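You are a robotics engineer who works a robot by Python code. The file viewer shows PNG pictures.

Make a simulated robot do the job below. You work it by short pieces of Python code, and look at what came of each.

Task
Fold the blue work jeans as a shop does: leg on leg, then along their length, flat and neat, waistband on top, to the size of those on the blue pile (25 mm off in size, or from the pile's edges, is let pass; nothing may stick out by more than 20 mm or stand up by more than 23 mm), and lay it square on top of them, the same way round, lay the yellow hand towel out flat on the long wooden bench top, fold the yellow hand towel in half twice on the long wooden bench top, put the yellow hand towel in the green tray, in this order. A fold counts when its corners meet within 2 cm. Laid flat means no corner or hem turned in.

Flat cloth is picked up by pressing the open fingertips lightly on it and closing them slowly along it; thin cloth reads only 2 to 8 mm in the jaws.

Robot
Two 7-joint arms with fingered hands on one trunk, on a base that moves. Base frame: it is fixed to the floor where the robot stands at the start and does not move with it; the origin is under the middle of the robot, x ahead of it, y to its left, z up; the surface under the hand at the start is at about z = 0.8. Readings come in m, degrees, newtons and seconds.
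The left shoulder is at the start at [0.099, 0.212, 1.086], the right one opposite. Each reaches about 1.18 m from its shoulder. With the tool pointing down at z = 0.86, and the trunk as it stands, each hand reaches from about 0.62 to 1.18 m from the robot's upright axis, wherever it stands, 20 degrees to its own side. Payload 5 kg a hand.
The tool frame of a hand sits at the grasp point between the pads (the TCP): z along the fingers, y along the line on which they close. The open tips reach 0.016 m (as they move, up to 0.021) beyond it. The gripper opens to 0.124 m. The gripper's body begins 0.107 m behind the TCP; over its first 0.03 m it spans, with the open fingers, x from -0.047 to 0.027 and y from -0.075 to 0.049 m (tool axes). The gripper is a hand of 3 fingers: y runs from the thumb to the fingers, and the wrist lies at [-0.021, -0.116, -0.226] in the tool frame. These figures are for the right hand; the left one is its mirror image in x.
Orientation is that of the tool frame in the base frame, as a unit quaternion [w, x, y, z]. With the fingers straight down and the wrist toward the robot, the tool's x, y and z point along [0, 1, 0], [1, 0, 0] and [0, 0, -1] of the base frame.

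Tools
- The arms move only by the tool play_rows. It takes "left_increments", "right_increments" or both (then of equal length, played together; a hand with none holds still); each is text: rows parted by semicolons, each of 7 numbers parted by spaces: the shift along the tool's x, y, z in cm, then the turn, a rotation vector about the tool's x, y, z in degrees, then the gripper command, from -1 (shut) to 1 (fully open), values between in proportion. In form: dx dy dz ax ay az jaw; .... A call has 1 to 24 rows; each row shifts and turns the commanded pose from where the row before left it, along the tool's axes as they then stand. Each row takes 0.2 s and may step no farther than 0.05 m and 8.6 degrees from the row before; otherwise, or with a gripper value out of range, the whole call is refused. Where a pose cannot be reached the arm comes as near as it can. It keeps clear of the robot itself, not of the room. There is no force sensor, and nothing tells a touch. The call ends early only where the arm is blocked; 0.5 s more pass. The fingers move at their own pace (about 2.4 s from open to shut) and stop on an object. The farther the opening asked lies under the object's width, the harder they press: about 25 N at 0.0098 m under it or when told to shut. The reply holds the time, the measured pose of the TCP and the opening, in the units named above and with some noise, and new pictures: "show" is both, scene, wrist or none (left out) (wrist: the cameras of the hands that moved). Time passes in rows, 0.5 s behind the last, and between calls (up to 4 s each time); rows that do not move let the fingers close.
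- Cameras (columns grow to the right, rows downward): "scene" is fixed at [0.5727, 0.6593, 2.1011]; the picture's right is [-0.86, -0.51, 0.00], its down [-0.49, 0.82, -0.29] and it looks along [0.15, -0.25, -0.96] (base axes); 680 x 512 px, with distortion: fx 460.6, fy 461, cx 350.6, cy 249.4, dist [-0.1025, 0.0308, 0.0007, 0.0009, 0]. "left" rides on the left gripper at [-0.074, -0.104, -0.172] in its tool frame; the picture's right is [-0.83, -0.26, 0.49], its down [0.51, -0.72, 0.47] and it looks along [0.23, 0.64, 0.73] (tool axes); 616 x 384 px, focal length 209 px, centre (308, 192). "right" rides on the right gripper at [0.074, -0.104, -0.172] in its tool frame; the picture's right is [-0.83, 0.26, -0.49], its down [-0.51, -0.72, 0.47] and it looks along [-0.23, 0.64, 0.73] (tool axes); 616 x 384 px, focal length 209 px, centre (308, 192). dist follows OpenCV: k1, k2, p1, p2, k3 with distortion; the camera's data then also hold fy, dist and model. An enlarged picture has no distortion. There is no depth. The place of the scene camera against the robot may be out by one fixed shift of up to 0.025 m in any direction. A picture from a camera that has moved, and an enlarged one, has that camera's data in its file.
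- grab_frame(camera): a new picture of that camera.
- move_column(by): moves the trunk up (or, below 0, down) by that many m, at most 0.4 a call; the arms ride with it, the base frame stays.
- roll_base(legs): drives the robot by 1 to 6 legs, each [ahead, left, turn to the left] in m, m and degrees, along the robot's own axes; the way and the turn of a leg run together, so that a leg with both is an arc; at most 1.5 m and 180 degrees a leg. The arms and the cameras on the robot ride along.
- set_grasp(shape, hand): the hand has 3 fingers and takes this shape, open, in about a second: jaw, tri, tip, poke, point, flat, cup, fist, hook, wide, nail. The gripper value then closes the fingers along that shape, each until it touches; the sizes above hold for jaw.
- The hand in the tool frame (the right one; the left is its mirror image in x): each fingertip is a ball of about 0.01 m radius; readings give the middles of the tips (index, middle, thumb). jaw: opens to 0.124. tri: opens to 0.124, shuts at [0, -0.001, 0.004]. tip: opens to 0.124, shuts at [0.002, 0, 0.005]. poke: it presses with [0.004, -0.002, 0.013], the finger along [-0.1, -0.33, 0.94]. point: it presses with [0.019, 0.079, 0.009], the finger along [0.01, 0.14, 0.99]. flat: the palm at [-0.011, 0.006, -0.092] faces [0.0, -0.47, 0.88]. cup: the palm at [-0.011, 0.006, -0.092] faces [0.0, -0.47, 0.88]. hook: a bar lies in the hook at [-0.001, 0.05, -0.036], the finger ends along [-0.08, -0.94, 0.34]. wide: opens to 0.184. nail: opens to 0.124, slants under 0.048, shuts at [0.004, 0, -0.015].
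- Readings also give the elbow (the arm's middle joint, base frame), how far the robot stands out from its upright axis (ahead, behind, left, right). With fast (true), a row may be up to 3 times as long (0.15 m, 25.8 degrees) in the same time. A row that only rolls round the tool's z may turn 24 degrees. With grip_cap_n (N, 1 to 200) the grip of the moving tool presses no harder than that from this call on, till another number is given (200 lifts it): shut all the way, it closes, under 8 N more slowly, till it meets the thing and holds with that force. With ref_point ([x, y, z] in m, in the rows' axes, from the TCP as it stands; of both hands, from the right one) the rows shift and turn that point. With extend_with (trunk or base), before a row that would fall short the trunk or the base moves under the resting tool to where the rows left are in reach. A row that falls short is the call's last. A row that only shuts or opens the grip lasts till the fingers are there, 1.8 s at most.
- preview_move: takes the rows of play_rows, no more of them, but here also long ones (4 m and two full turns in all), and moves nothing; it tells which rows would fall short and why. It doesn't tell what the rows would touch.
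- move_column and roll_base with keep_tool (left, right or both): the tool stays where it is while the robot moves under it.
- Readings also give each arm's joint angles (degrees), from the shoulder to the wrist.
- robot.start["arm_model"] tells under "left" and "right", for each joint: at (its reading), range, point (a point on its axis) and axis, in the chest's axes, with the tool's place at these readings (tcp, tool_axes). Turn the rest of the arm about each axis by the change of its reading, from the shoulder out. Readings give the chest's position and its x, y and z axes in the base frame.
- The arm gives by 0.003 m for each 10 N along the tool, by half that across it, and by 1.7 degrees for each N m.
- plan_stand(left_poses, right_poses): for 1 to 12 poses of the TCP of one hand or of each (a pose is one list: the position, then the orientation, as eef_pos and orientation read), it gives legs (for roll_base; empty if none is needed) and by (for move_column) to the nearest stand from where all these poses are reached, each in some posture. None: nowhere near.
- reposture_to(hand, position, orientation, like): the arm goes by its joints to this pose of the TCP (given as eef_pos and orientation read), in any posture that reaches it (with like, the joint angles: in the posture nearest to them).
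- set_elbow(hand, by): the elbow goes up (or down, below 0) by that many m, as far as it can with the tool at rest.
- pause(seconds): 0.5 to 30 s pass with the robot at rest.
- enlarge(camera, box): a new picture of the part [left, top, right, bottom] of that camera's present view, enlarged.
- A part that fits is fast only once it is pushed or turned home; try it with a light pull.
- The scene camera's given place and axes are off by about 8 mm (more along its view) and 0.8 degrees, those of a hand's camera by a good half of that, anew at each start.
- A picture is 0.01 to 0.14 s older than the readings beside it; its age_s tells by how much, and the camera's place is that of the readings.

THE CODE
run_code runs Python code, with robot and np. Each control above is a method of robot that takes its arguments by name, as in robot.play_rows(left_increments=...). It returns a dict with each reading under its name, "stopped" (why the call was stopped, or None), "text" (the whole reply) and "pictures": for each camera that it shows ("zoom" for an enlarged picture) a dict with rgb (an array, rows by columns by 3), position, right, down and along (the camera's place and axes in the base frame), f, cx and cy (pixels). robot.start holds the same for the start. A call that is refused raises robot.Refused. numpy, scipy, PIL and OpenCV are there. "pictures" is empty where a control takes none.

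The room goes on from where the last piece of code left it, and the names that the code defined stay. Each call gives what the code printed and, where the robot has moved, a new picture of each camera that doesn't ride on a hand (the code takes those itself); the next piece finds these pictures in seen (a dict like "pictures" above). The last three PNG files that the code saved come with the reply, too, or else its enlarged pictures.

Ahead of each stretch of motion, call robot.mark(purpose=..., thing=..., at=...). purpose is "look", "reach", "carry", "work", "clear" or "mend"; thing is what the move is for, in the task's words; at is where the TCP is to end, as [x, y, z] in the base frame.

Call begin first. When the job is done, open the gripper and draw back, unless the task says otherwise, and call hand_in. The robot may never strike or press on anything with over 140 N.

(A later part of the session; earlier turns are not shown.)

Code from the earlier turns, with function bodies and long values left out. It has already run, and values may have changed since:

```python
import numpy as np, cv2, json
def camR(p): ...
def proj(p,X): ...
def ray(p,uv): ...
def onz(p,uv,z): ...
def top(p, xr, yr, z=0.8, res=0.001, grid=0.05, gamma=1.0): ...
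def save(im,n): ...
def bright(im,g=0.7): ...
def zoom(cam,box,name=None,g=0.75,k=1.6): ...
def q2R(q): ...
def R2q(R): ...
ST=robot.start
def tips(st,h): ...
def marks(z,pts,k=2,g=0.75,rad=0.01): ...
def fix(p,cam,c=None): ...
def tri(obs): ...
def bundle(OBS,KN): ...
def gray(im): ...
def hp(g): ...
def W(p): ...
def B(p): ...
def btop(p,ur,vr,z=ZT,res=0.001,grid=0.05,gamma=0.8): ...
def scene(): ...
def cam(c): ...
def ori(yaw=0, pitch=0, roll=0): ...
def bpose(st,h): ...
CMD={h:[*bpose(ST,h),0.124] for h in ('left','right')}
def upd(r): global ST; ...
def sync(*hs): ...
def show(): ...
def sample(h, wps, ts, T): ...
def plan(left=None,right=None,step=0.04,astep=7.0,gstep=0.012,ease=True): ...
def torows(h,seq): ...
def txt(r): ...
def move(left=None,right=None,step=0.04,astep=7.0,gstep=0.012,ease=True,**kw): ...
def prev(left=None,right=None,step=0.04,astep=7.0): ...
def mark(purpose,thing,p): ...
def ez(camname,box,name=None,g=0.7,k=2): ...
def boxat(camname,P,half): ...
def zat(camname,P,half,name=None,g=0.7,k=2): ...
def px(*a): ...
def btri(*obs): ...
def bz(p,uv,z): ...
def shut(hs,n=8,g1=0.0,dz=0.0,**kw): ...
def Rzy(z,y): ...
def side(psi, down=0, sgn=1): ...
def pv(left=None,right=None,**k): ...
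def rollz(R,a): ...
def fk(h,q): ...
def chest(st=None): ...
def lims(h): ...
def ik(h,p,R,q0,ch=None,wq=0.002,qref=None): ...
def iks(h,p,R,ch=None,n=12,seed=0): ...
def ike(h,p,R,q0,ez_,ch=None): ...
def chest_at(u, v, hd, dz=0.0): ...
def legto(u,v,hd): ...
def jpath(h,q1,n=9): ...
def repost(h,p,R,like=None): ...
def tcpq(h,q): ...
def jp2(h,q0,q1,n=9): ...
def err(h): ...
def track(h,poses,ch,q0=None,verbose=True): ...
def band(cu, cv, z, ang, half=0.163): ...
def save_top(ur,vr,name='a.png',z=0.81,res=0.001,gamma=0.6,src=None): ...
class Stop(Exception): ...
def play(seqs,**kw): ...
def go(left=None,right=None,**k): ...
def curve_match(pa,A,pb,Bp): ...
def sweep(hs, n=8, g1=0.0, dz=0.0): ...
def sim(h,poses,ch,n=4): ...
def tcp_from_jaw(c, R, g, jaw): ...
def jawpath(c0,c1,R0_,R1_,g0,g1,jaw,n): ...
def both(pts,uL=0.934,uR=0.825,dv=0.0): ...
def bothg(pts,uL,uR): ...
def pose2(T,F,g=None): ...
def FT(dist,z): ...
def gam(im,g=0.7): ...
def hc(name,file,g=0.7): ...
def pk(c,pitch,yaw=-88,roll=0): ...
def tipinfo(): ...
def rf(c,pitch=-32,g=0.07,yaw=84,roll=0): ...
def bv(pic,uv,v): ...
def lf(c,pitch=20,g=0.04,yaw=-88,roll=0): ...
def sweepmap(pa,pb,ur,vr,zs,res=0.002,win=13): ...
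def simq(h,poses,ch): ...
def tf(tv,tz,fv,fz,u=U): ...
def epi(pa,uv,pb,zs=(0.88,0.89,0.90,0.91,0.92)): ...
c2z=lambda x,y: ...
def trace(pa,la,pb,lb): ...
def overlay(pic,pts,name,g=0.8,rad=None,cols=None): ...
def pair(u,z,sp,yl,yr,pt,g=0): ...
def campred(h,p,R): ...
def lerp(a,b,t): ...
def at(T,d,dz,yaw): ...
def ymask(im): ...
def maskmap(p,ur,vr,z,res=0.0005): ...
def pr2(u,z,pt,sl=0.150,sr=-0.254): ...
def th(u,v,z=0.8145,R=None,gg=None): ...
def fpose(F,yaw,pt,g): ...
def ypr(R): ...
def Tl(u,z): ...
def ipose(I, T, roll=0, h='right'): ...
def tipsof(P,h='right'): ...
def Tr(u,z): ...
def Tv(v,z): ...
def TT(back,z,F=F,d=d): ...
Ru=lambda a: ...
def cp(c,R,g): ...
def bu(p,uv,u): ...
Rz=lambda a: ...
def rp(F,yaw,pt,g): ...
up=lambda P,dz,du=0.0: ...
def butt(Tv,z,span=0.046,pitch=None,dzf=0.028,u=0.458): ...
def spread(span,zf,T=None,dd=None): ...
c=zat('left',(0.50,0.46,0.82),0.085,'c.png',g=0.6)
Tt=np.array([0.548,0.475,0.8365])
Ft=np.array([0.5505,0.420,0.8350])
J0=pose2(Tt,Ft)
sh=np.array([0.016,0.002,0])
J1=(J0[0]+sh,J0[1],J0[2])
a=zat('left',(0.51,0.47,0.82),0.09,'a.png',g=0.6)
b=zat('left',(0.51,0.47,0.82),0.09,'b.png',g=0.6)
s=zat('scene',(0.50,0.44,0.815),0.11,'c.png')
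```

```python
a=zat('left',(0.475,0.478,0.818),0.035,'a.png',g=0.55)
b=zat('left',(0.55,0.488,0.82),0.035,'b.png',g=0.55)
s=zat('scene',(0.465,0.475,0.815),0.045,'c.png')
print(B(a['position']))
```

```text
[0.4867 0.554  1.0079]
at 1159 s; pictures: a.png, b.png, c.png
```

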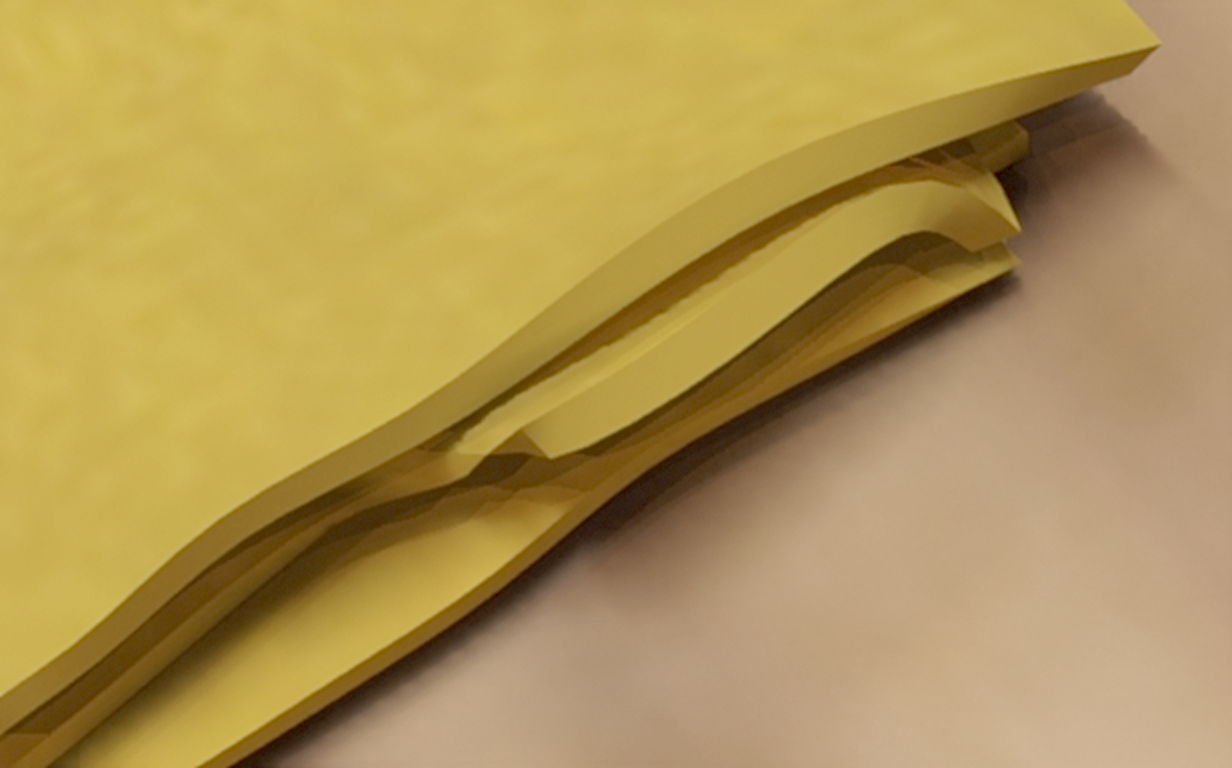

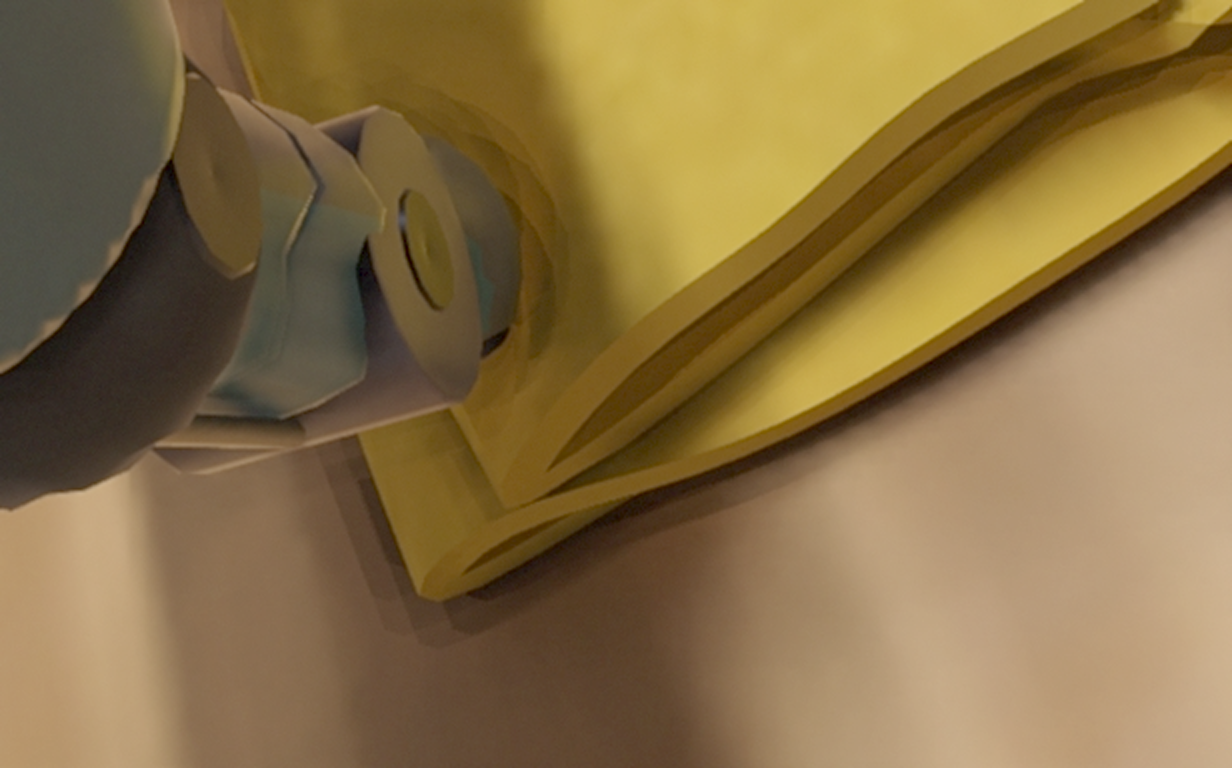

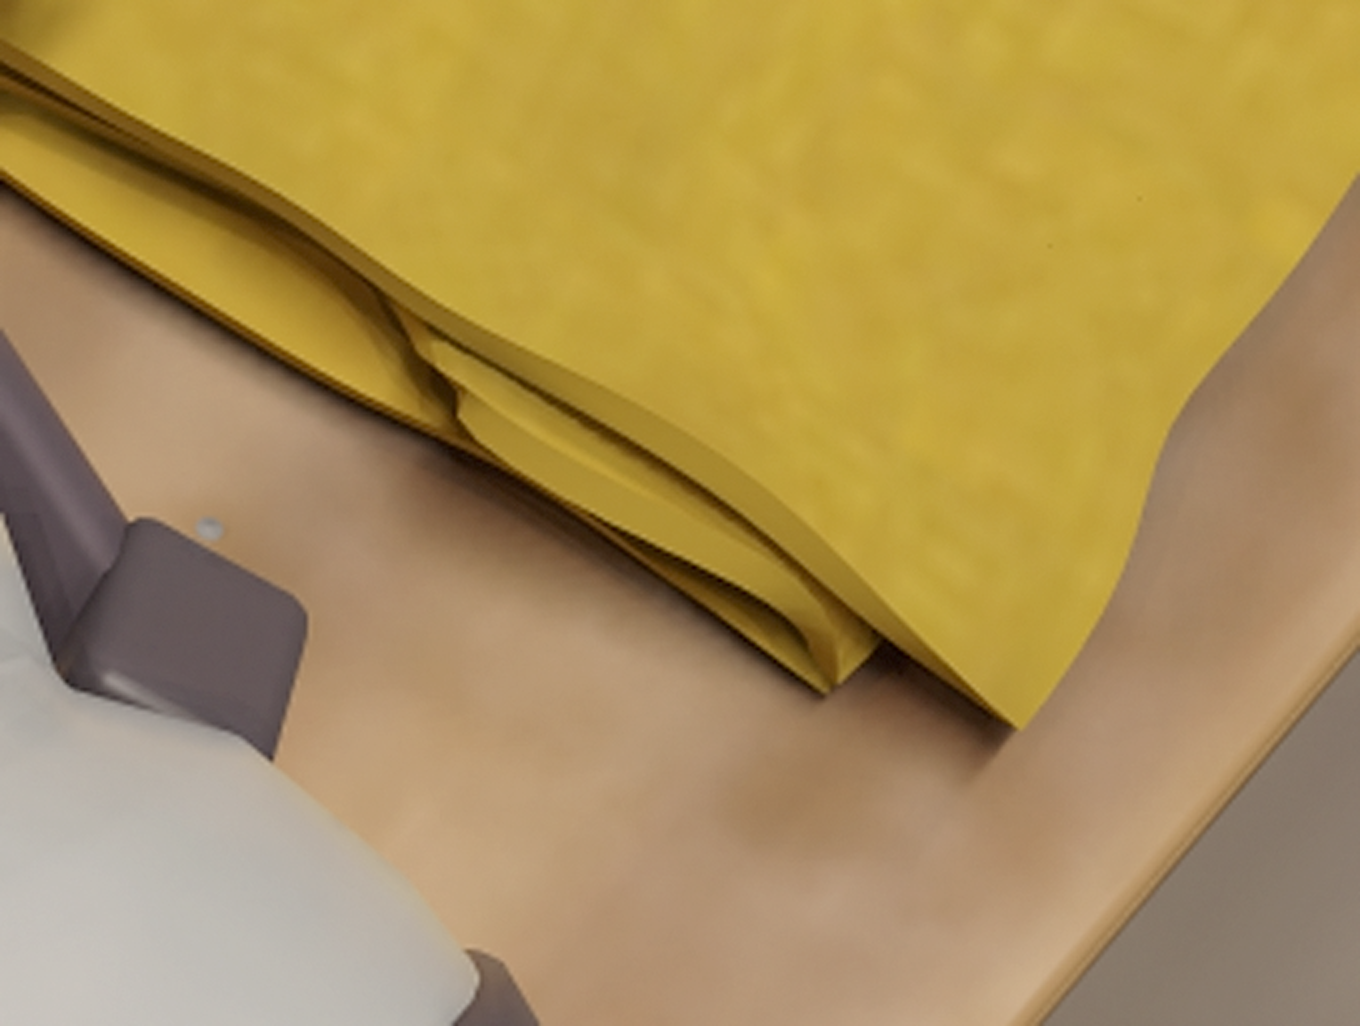

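```python
print('L4 edge',bz(b,(800,205),0.826).round(4),'L2 edge',bz(b,(880,372),0.812).round(4),'L3',bz(b,(830,290),0.813).round(4))
d3=np.array([np.cos(np.radians(-84)),np.sin(np.radians(-84)),0])
F=np.array([0.5475,0.455,0.8275])
E1=pose2(TT(0.060,0.8245,F,d3),F); E3=pose2(TT(0.046,0.8240,F,d3),F); E4=pose2(TT(0.036,0.8250,F,d3),F)
Rp=fpose(np.array([0.4800,0.300,0.8262]),95,1,0.12)
mark('reach','yellow hand towel',E4[0])
go(left=[up(J1,0.015),up(E1,0.022),E1],right=[up(Rp,0.03),up(Rp,0.02),Rp],step=0.008)
a=zat('left',(0.535,0.48,0.82),0.04,'a.png',g=0.55)
go(left=[E3,E4],step=0.003,gstep=0.004,astep=2)
print([B(t).round(4) for t in tips(ST,'left')],ST['left_opening'],[B(t).round(4) for t in tips(ST,'right')])
b=zat('left',(0.535,0.478,0.82),0.04,'b.png',g=0.55)
```

```text
L4 edge [0.5265 0.4814 0.826 ] L2 edge [0.5283 0.4927 0.812 ] L3 [0.5296 0.4846 0.813 ]
[array([0.5381, 0.4583, 0.8285]), array([0.5609, 0.4581, 0.8287]), array([0.5421, 0.4866, 0.8269])] 0.0172 [array([0.4736, 0.2921, 0.8241]), array([0.4968, 0.3038, 0.8267]), array([0.4927, 0.1626, 0.8264])]
at 1165 s; pictures: scene, a.png, b.png
```

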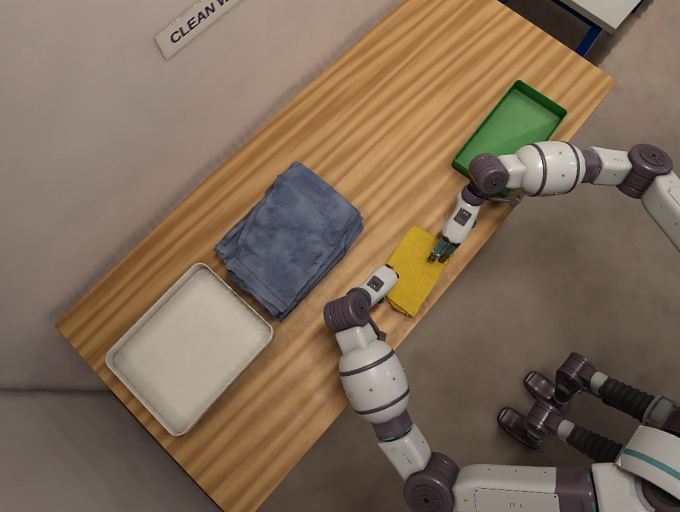

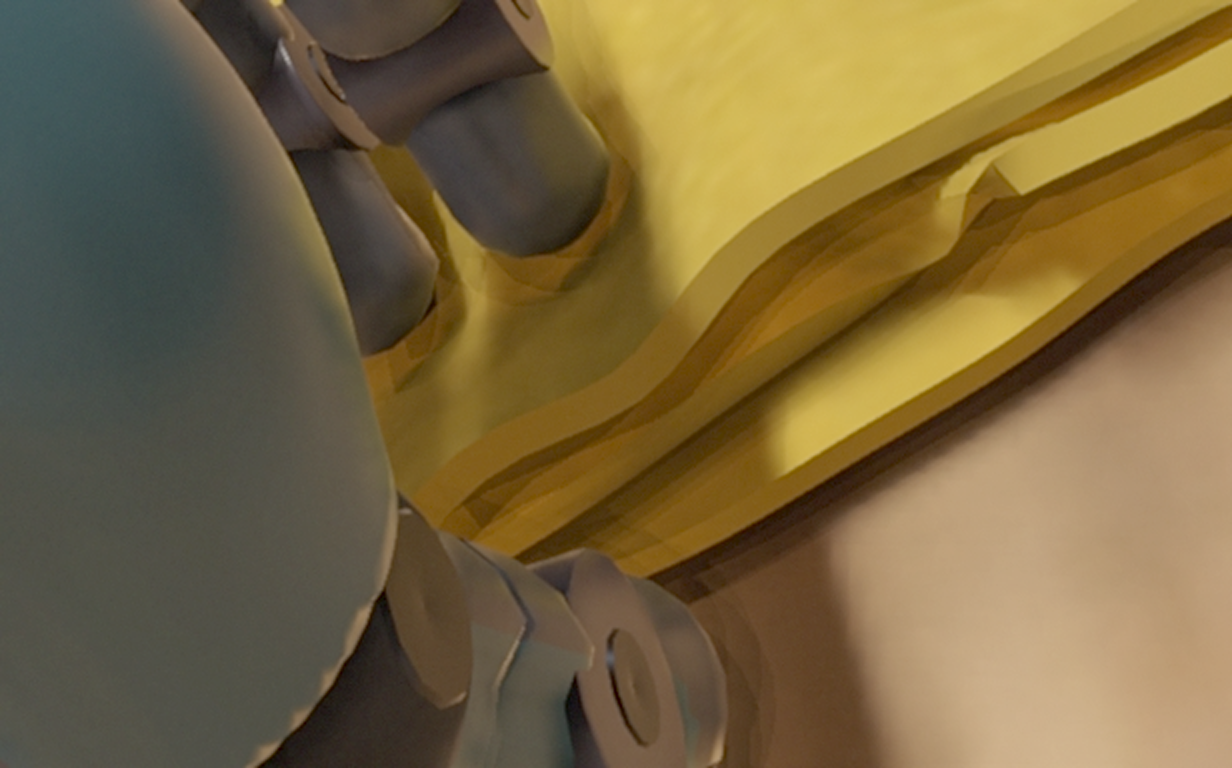

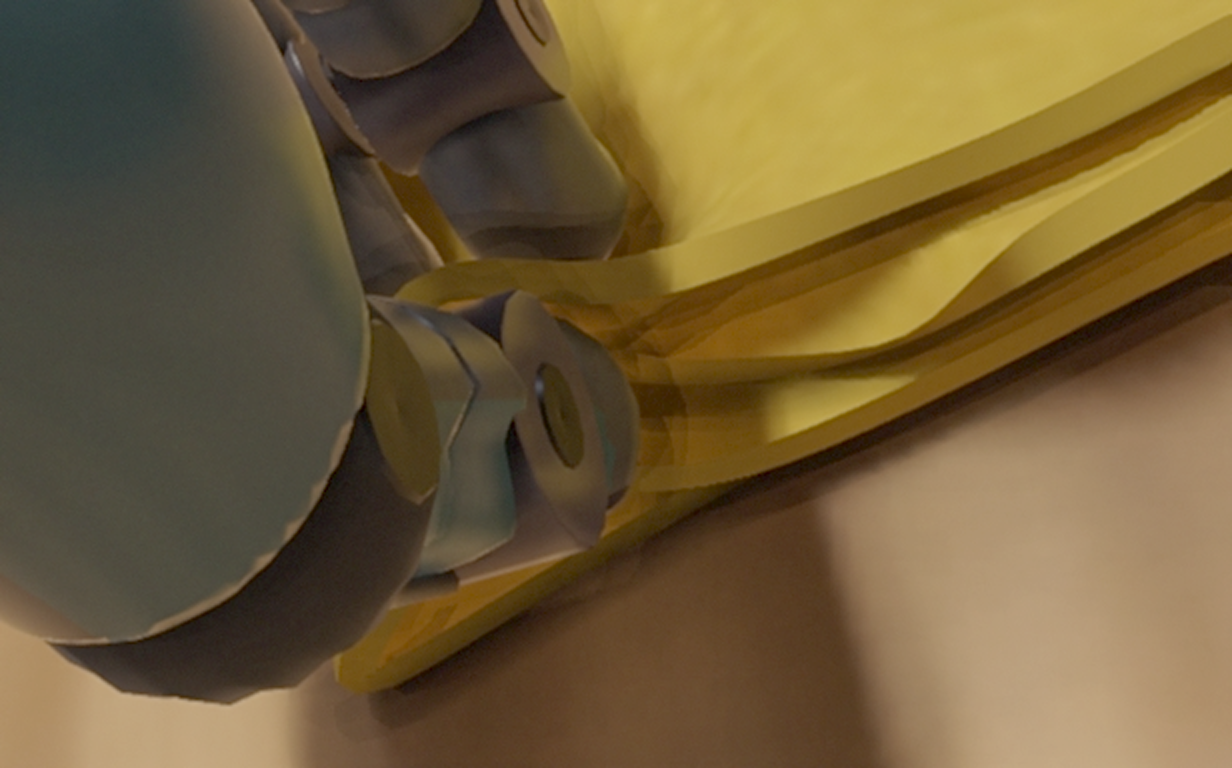

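```python
p,R,g=CMD['left']; y=R[:,1]
sweep({'left':1},n=3,g1=0.0,dz=0.004)
p1,R,g=CMD['left']
play({'left':[(p1,R,0.0)]*2})
print([B(t).round(4) for t in tips(ST,'left')],ST['left_opening'])
X1=(p1+np.array([0.004,0.001,0.012]),R,0.0)
mark('work','yellow hand towel',X1[0])
go(left=[X1],step=0.004)
print([B(t).round(4) for t in tips(ST,'left')],ST['left_opening'])
a=zat('left',(0.51,0.475,0.82),0.08,'a.png',g=0.55)
b=zat('left',(0.55,0.48,0.82),0.04,'b.png',g=0.55)
s=zat('scene',(0.465,0.475,0.815),0.045,'c.png')
```

```text
[array([0.5403, 0.4537, 0.8328]), array([0.5634, 0.4589, 0.8325]), array([0.5446, 0.4738, 0.8321])] 0.0053
[array([0.5444, 0.4538, 0.8458]), array([0.5676, 0.459 , 0.8455]), array([0.5487, 0.4739, 0.8451])] 0.0053
at 1170 s; pictures: scene, a.png, b.png, c.png
```

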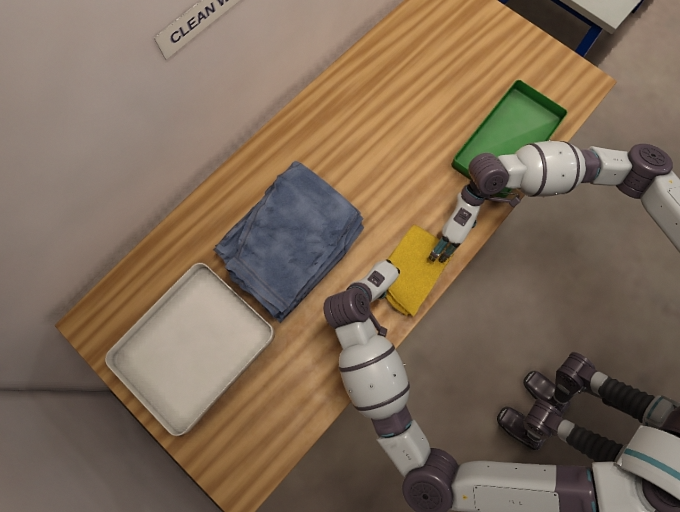

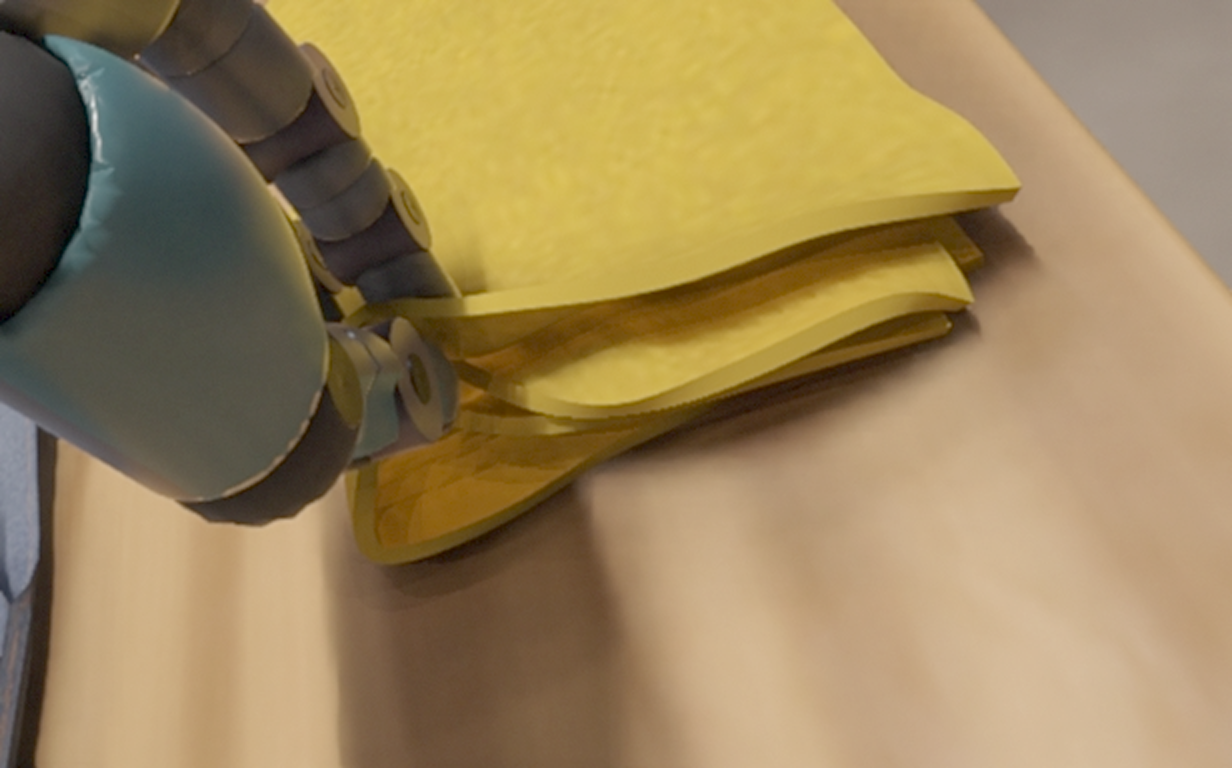

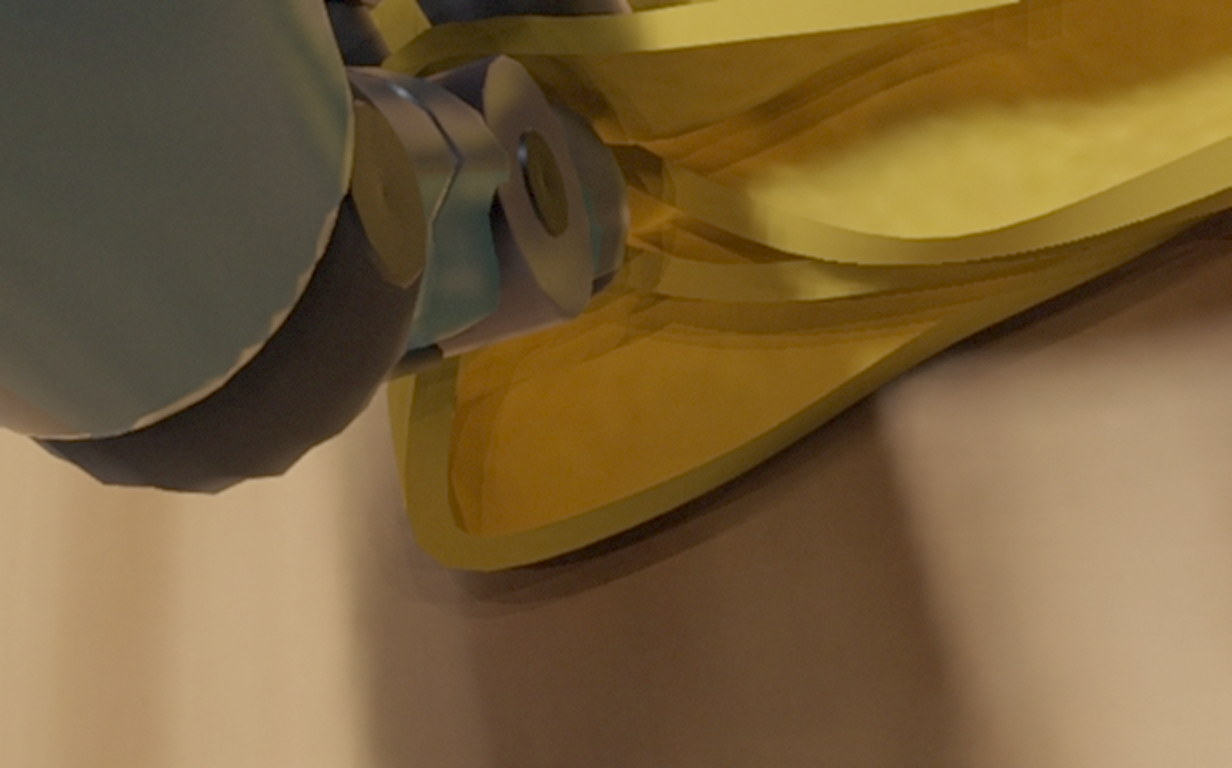

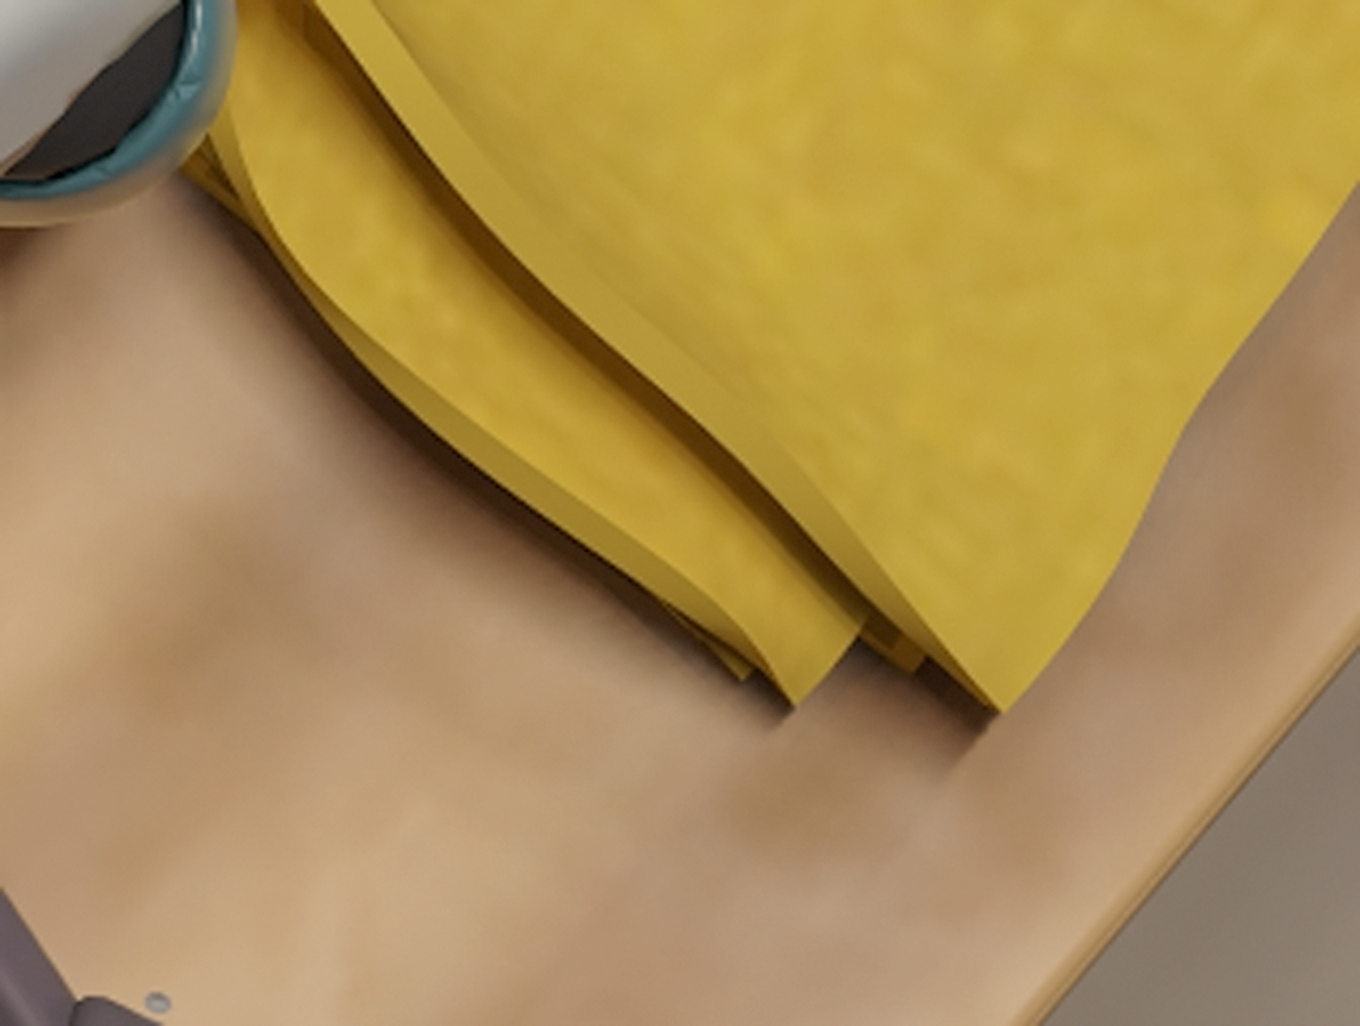

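```python
p,R,g=CMD['left']; y=R[:,1]; g2=0.011
q=(p-y*0.003,R,g2)
play({'left':[q,q]})
print([B(t).round(4) for t in tips(ST,'left')],ST['left_opening'])
a=zat('left',(0.51,0.475,0.82),0.08,'a.png',g=0.55)
b=zat('left',(0.55,0.475,0.825),0.04,'b.png',g=0.55)
```

```text
[array([0.5438, 0.4526, 0.842 ]), array([0.5672, 0.4541, 0.8425]), array([0.5488, 0.4854, 0.8393])] 0.0098
at 1170 s; pictures: scene, a.png, b.png
```

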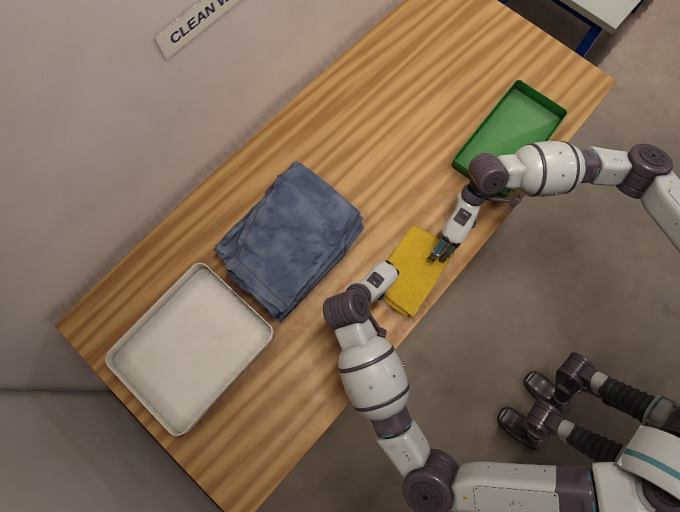

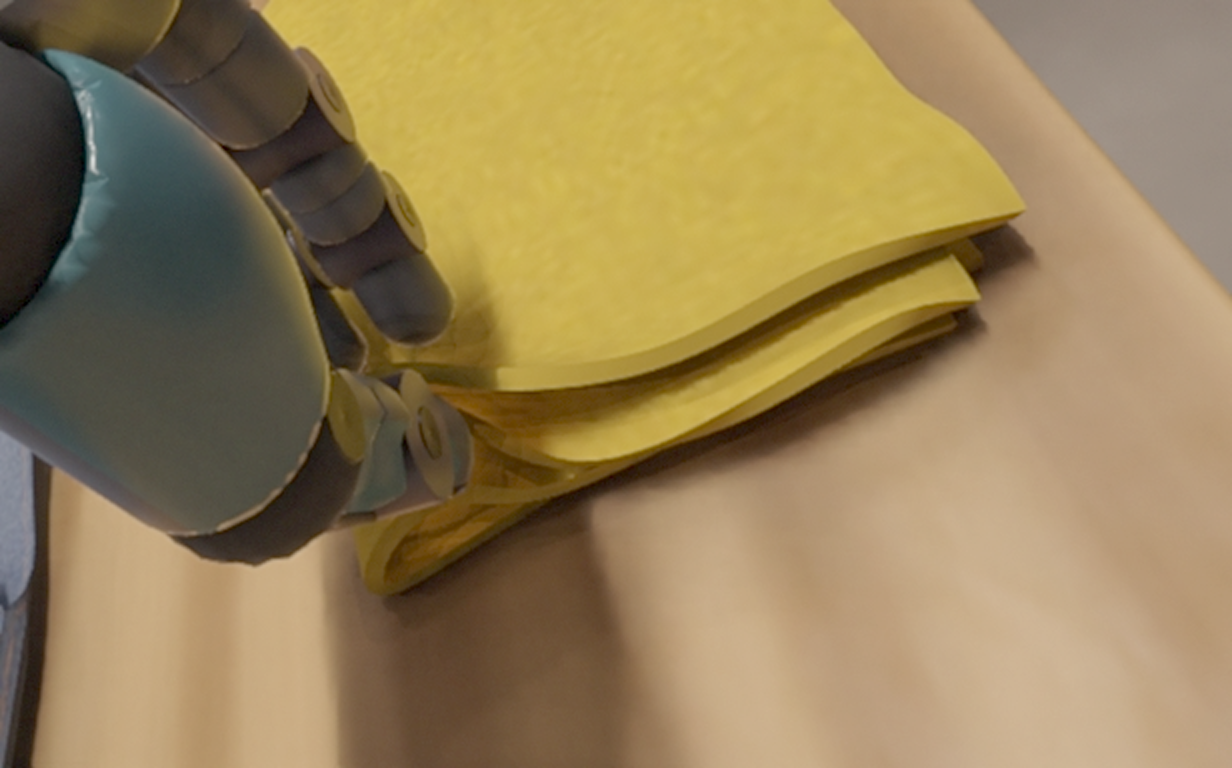

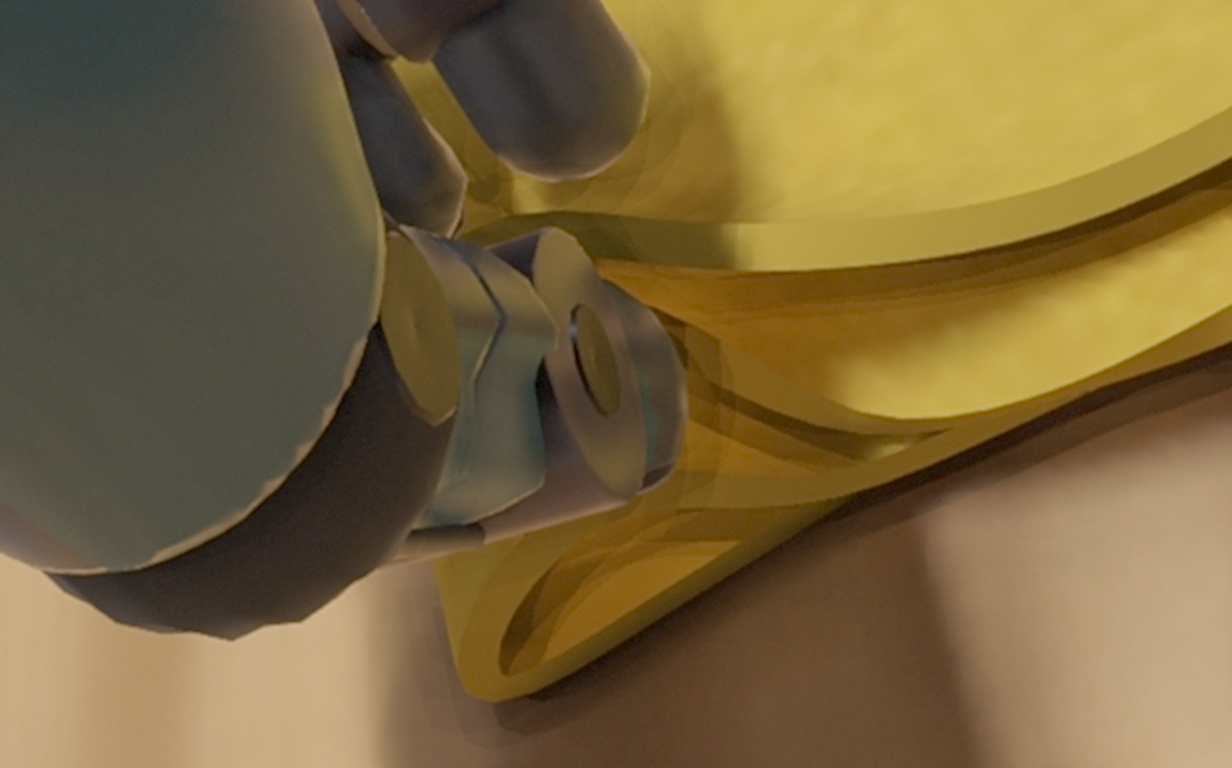

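```python
p,R,g=CMD['left']; y=R[:,1]
q=(p+np.array([0,0,-0.003]),R,0.0)
play({'left':[(p+np.array([0,0,-0.003]),R,0.006),q,q,q]})
print([B(t).round(4) for t in tips(ST,'left')],ST['left_opening'])
b=zat('left',(0.55,0.475,0.825),0.04,'b.png',g=0.55)
X2=(q[0]+np.array([0.012,0.001,0.006]),R,0.0)
mark('work','yellow hand towel',X2[0])
go(left=[X2],step=0.003)
print([B(t).round(4) for t in tips(ST,'left')],ST['left_opening'])
a=zat('left',(0.51,0.475,0.82),0.08,'a.png',g=0.55)
s=zat('scene',(0.465,0.475,0.815),0.045,'c.png')
```

```text
[array([0.5397, 0.4632, 0.839 ]), array([0.567 , 0.4665, 0.8395]), array([0.5487, 0.4782, 0.8371])] 0.0001
!! clock: 1174.0
left_eef_pos: [0.6283, 0.3584, 0.8438]
left_orientation: [0.061, 0.997, -0.04, -0.002]
left_opening: 0.0001
left_shape: jaw
left_fingertips: [[-0.0071, 0.0069, 0.0057], [0.0158, 0.0033, 0.0045], [-0.0016, -0.0071, 0.0036]]
left_joint angles: [83.8, 39.2, -42.4, 81.3, 94.6, -80.1, -57.1]
left_elbow: [0.2901, 0.7268, 0.9608]
right_eef_pos: [0.5206, 0.1374, 0.8319]
right_orientation: [0.001, 0.052, 0.999, 0.008]
right_opening: 0.1156
right_shape: jaw
right_fingertips: [[0.0076, 0.0587, 0.0073], [-0.0162, 0.0705, 0.0053], [-0.0003, -0.0713, 0.0032]]
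right_joint angles: [97.1, 37.4, -69.1, 91.4, 98.5, -69.1, -48.7]
right_elbow: [0.1681, -0.2375, 1.0246]
left joints allow a turn about the tool's z of: [120.0, -210.0]
trunk travel left (down, up): [-0.371, 0.193]
robot x, y, heading: [-0.1919, 0.3149, -10.2]
stands out: [0.865, 0.28, 0.591, 0.569]
chest position: [-0.1287, 0.3009, 1.1867]
chest axes: [[0.8394, -0.1514, -0.522], [0.1776, 0.9841, 0.0001], [0.5136, -0.0928, 0.853]]
stopped in row 2 (left hand): the arm was blocked; the commanded pose is now the measured one
left p [0.55   0.4698 0.8438] err [0. 0. 0.] ang 0.0 open 0.0001 q [83.8, 39.2, -42.4, 81.3, 94.6, -80.1, -57.1] elb [0.15 0.77 0.96]
right p [0.4856 0.2325 0.8319] err [0. 0. 0.] ang 0.0 open 0.1156 q [97.1, 37.4, -69.1, 91.4, 98.5, -69.1, -48.7] elb [ 0.21 -0.2   1.02]
base [-0.2475  0.2734] 0.6000000000000014 trunk [-0.371, 0.193] t 1174.0 stopped stopped in row 2 (left hand): the arm was blocked; the commanded pose is now the measured one
Traceback (most recent call last):
  File "code496", line 8, in <module>
    go(left=[X2],step=0.003)
    ~~^^^^^^^^^^^^^^^^^^^^^^
  File "code76", line 13, in go
    return move(left,right,**k)
  File "code9", line 58, in move
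    def move(left=None,right=None,step=0.04,astep=7.0,gstep=0.012,ease=True,**kw): return play(plan(left,right,step,astep,gstep,ease),**kw)
                                                                                          ~~~~^^^^^^^^^^^^^^^^^^^^^^^^^^^^^^^^^^^^^^^^^^^^^
  File "code76", line 7, in play
    sync(); show(); raise Stop('blocked or short')
                    ^^^^^^^^^^^^^^^^^^^^^^^^^^^^^^
Stop: blocked or short
at 1174 s; pictures: scene, b.png
```

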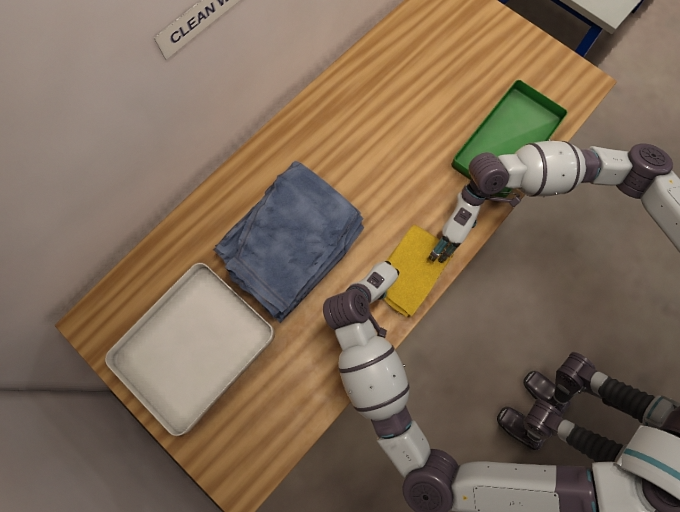

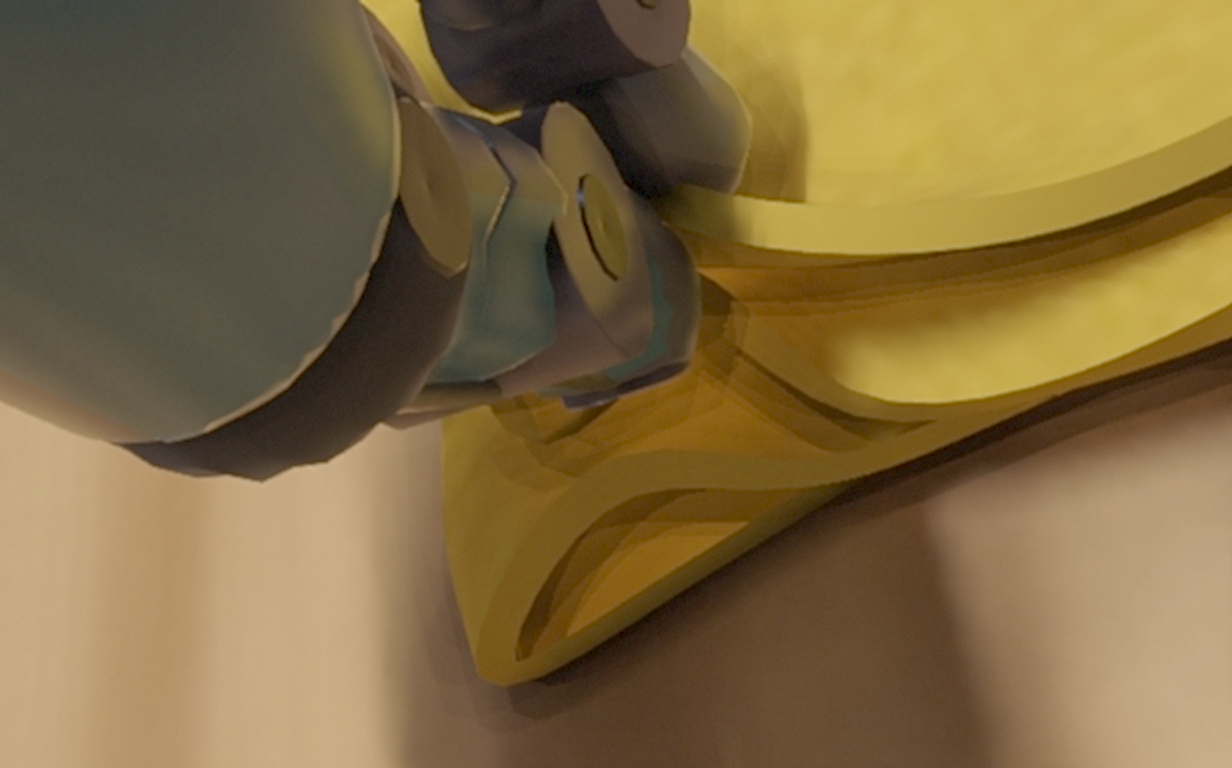

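```python
CMD['left']=(CMD['left'][0],CMD['left'][1],0.0)
CMD['right']=(Rp[0],Rp[1],0.12) if False else (CMD['right'][0],CMD['right'][1],0.12)
a=zat('left',(0.51,0.475,0.82),0.08,'a.png',g=0.55)
b=zat('right',(0.55,0.47,0.83),0.05,'b.png',g=0.6)
s=zat('scene',(0.50,0.44,0.815),0.11,'c.png')
print([B(t).round(4) for t in tips(ST,'left')])
```

```text
[array([0.5438, 0.4615, 0.839 ]), array([0.5661, 0.4677, 0.8397]), array([0.5477, 0.4762, 0.8394])]
at 1174 s; pictures: a.png, b.png, c.png
```

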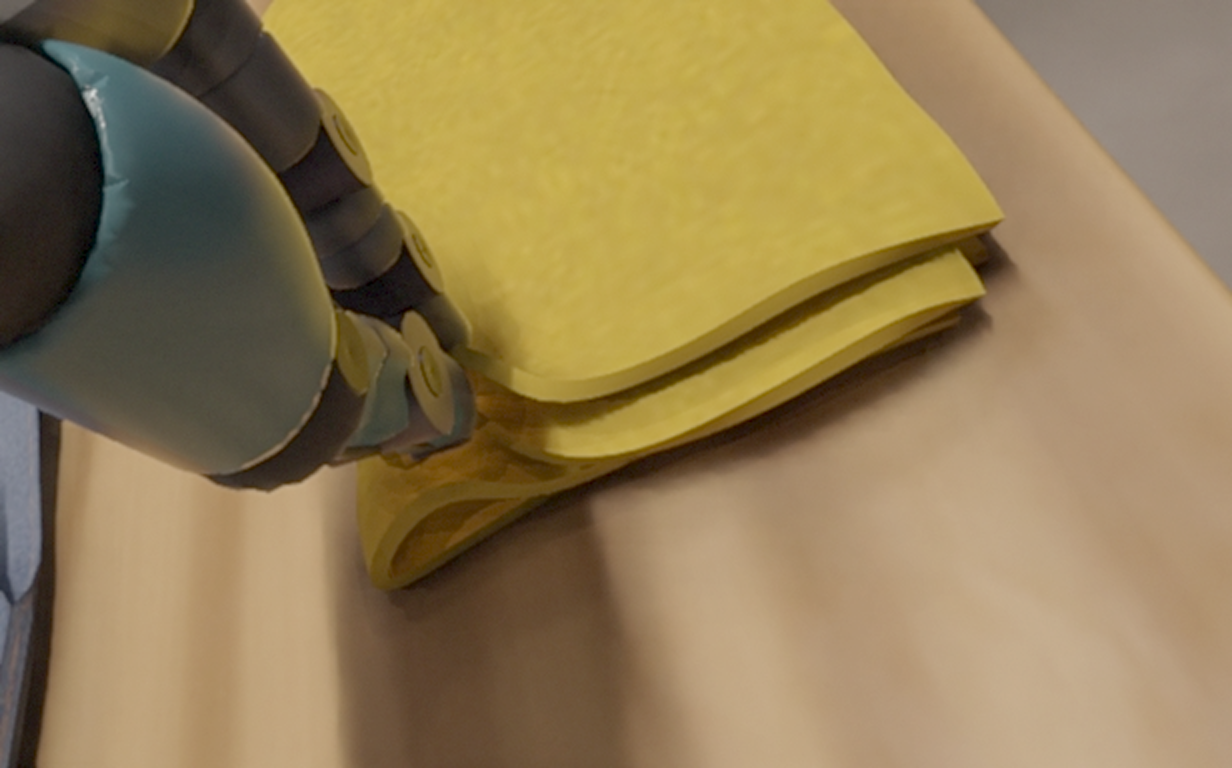

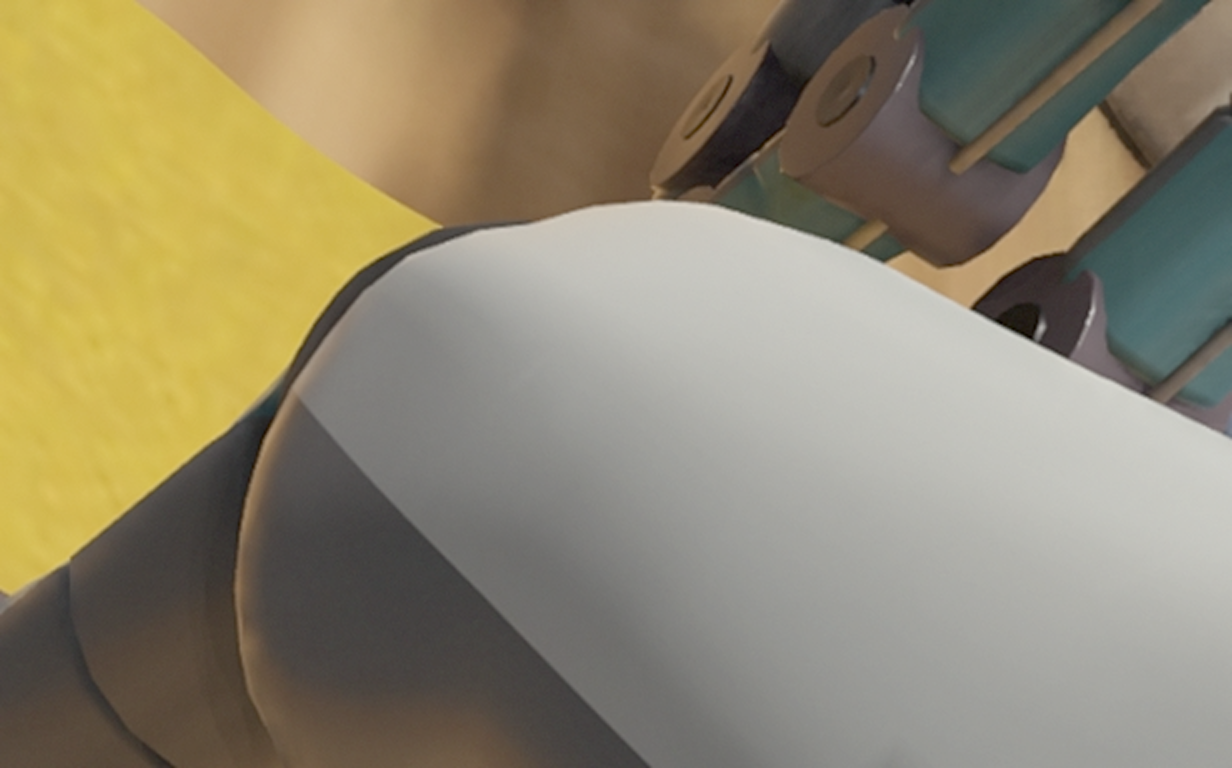

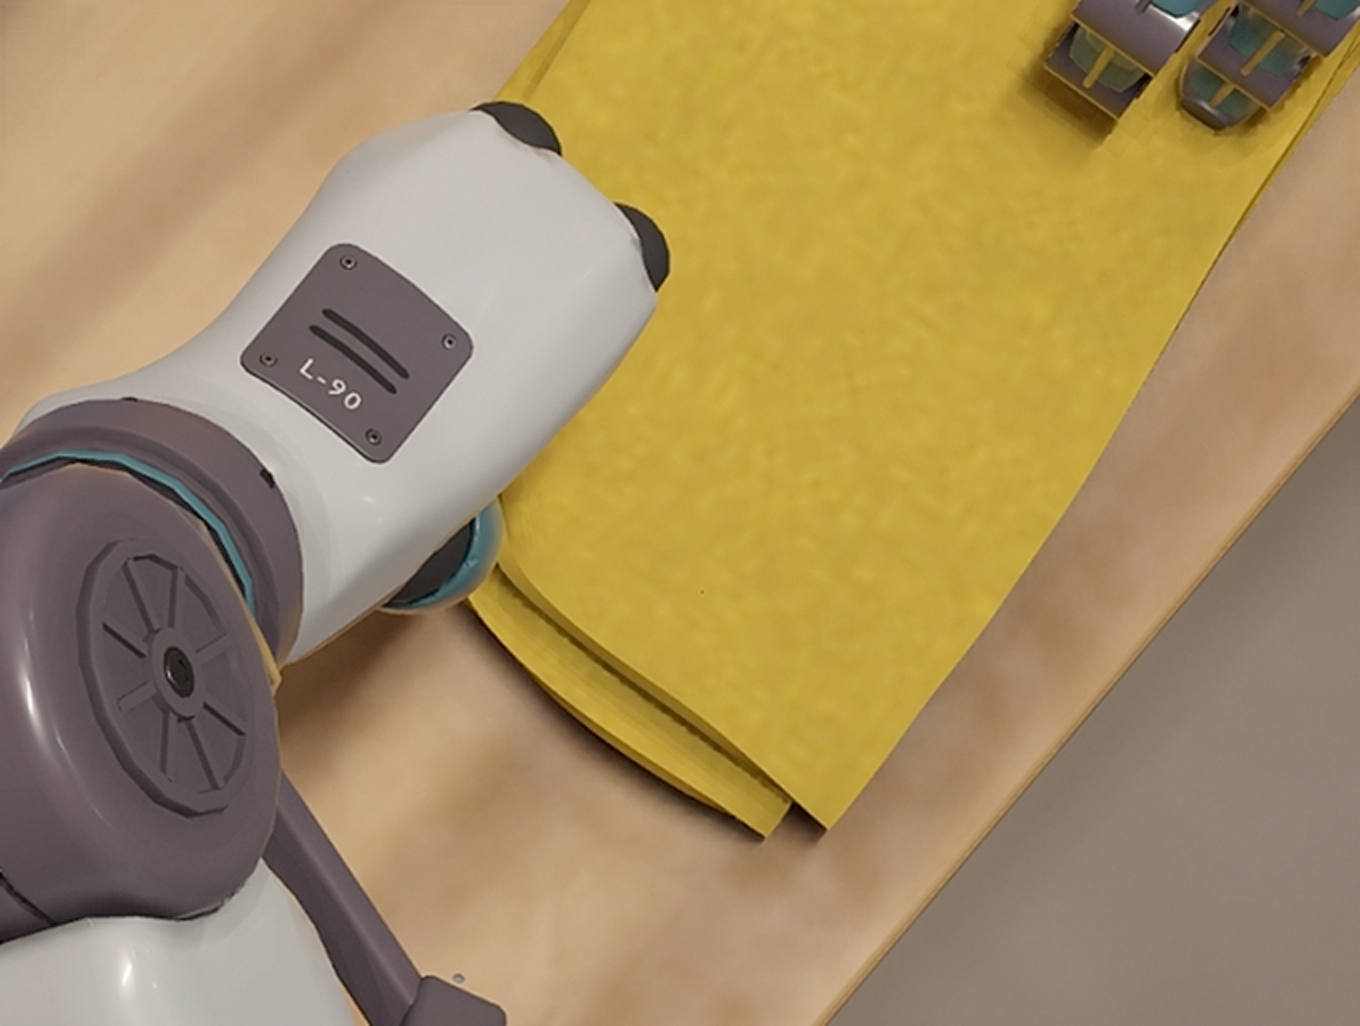

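```python
print([j['range'] for j in robot.start['arm_model']['left']['joints']] if 'joints' in robot.start['arm_model']['left'] else robot.start['arm_model']['left'].keys())
a=zat('left',(0.44,0.475,0.815),0.025,'a.png',g=0.55)
s=zat('scene',(0.445,0.475,0.815),0.03,'c.png')
r=zat('right',(0.44,0.465,0.815),0.035,'b.png',g=0.6)
```

```text
dict_keys(['at', 'range', 'point', 'axis', 'slides', 'tcp', 'tool_axes'])
at 1174 s; pictures: a.png, c.png, b.png
```

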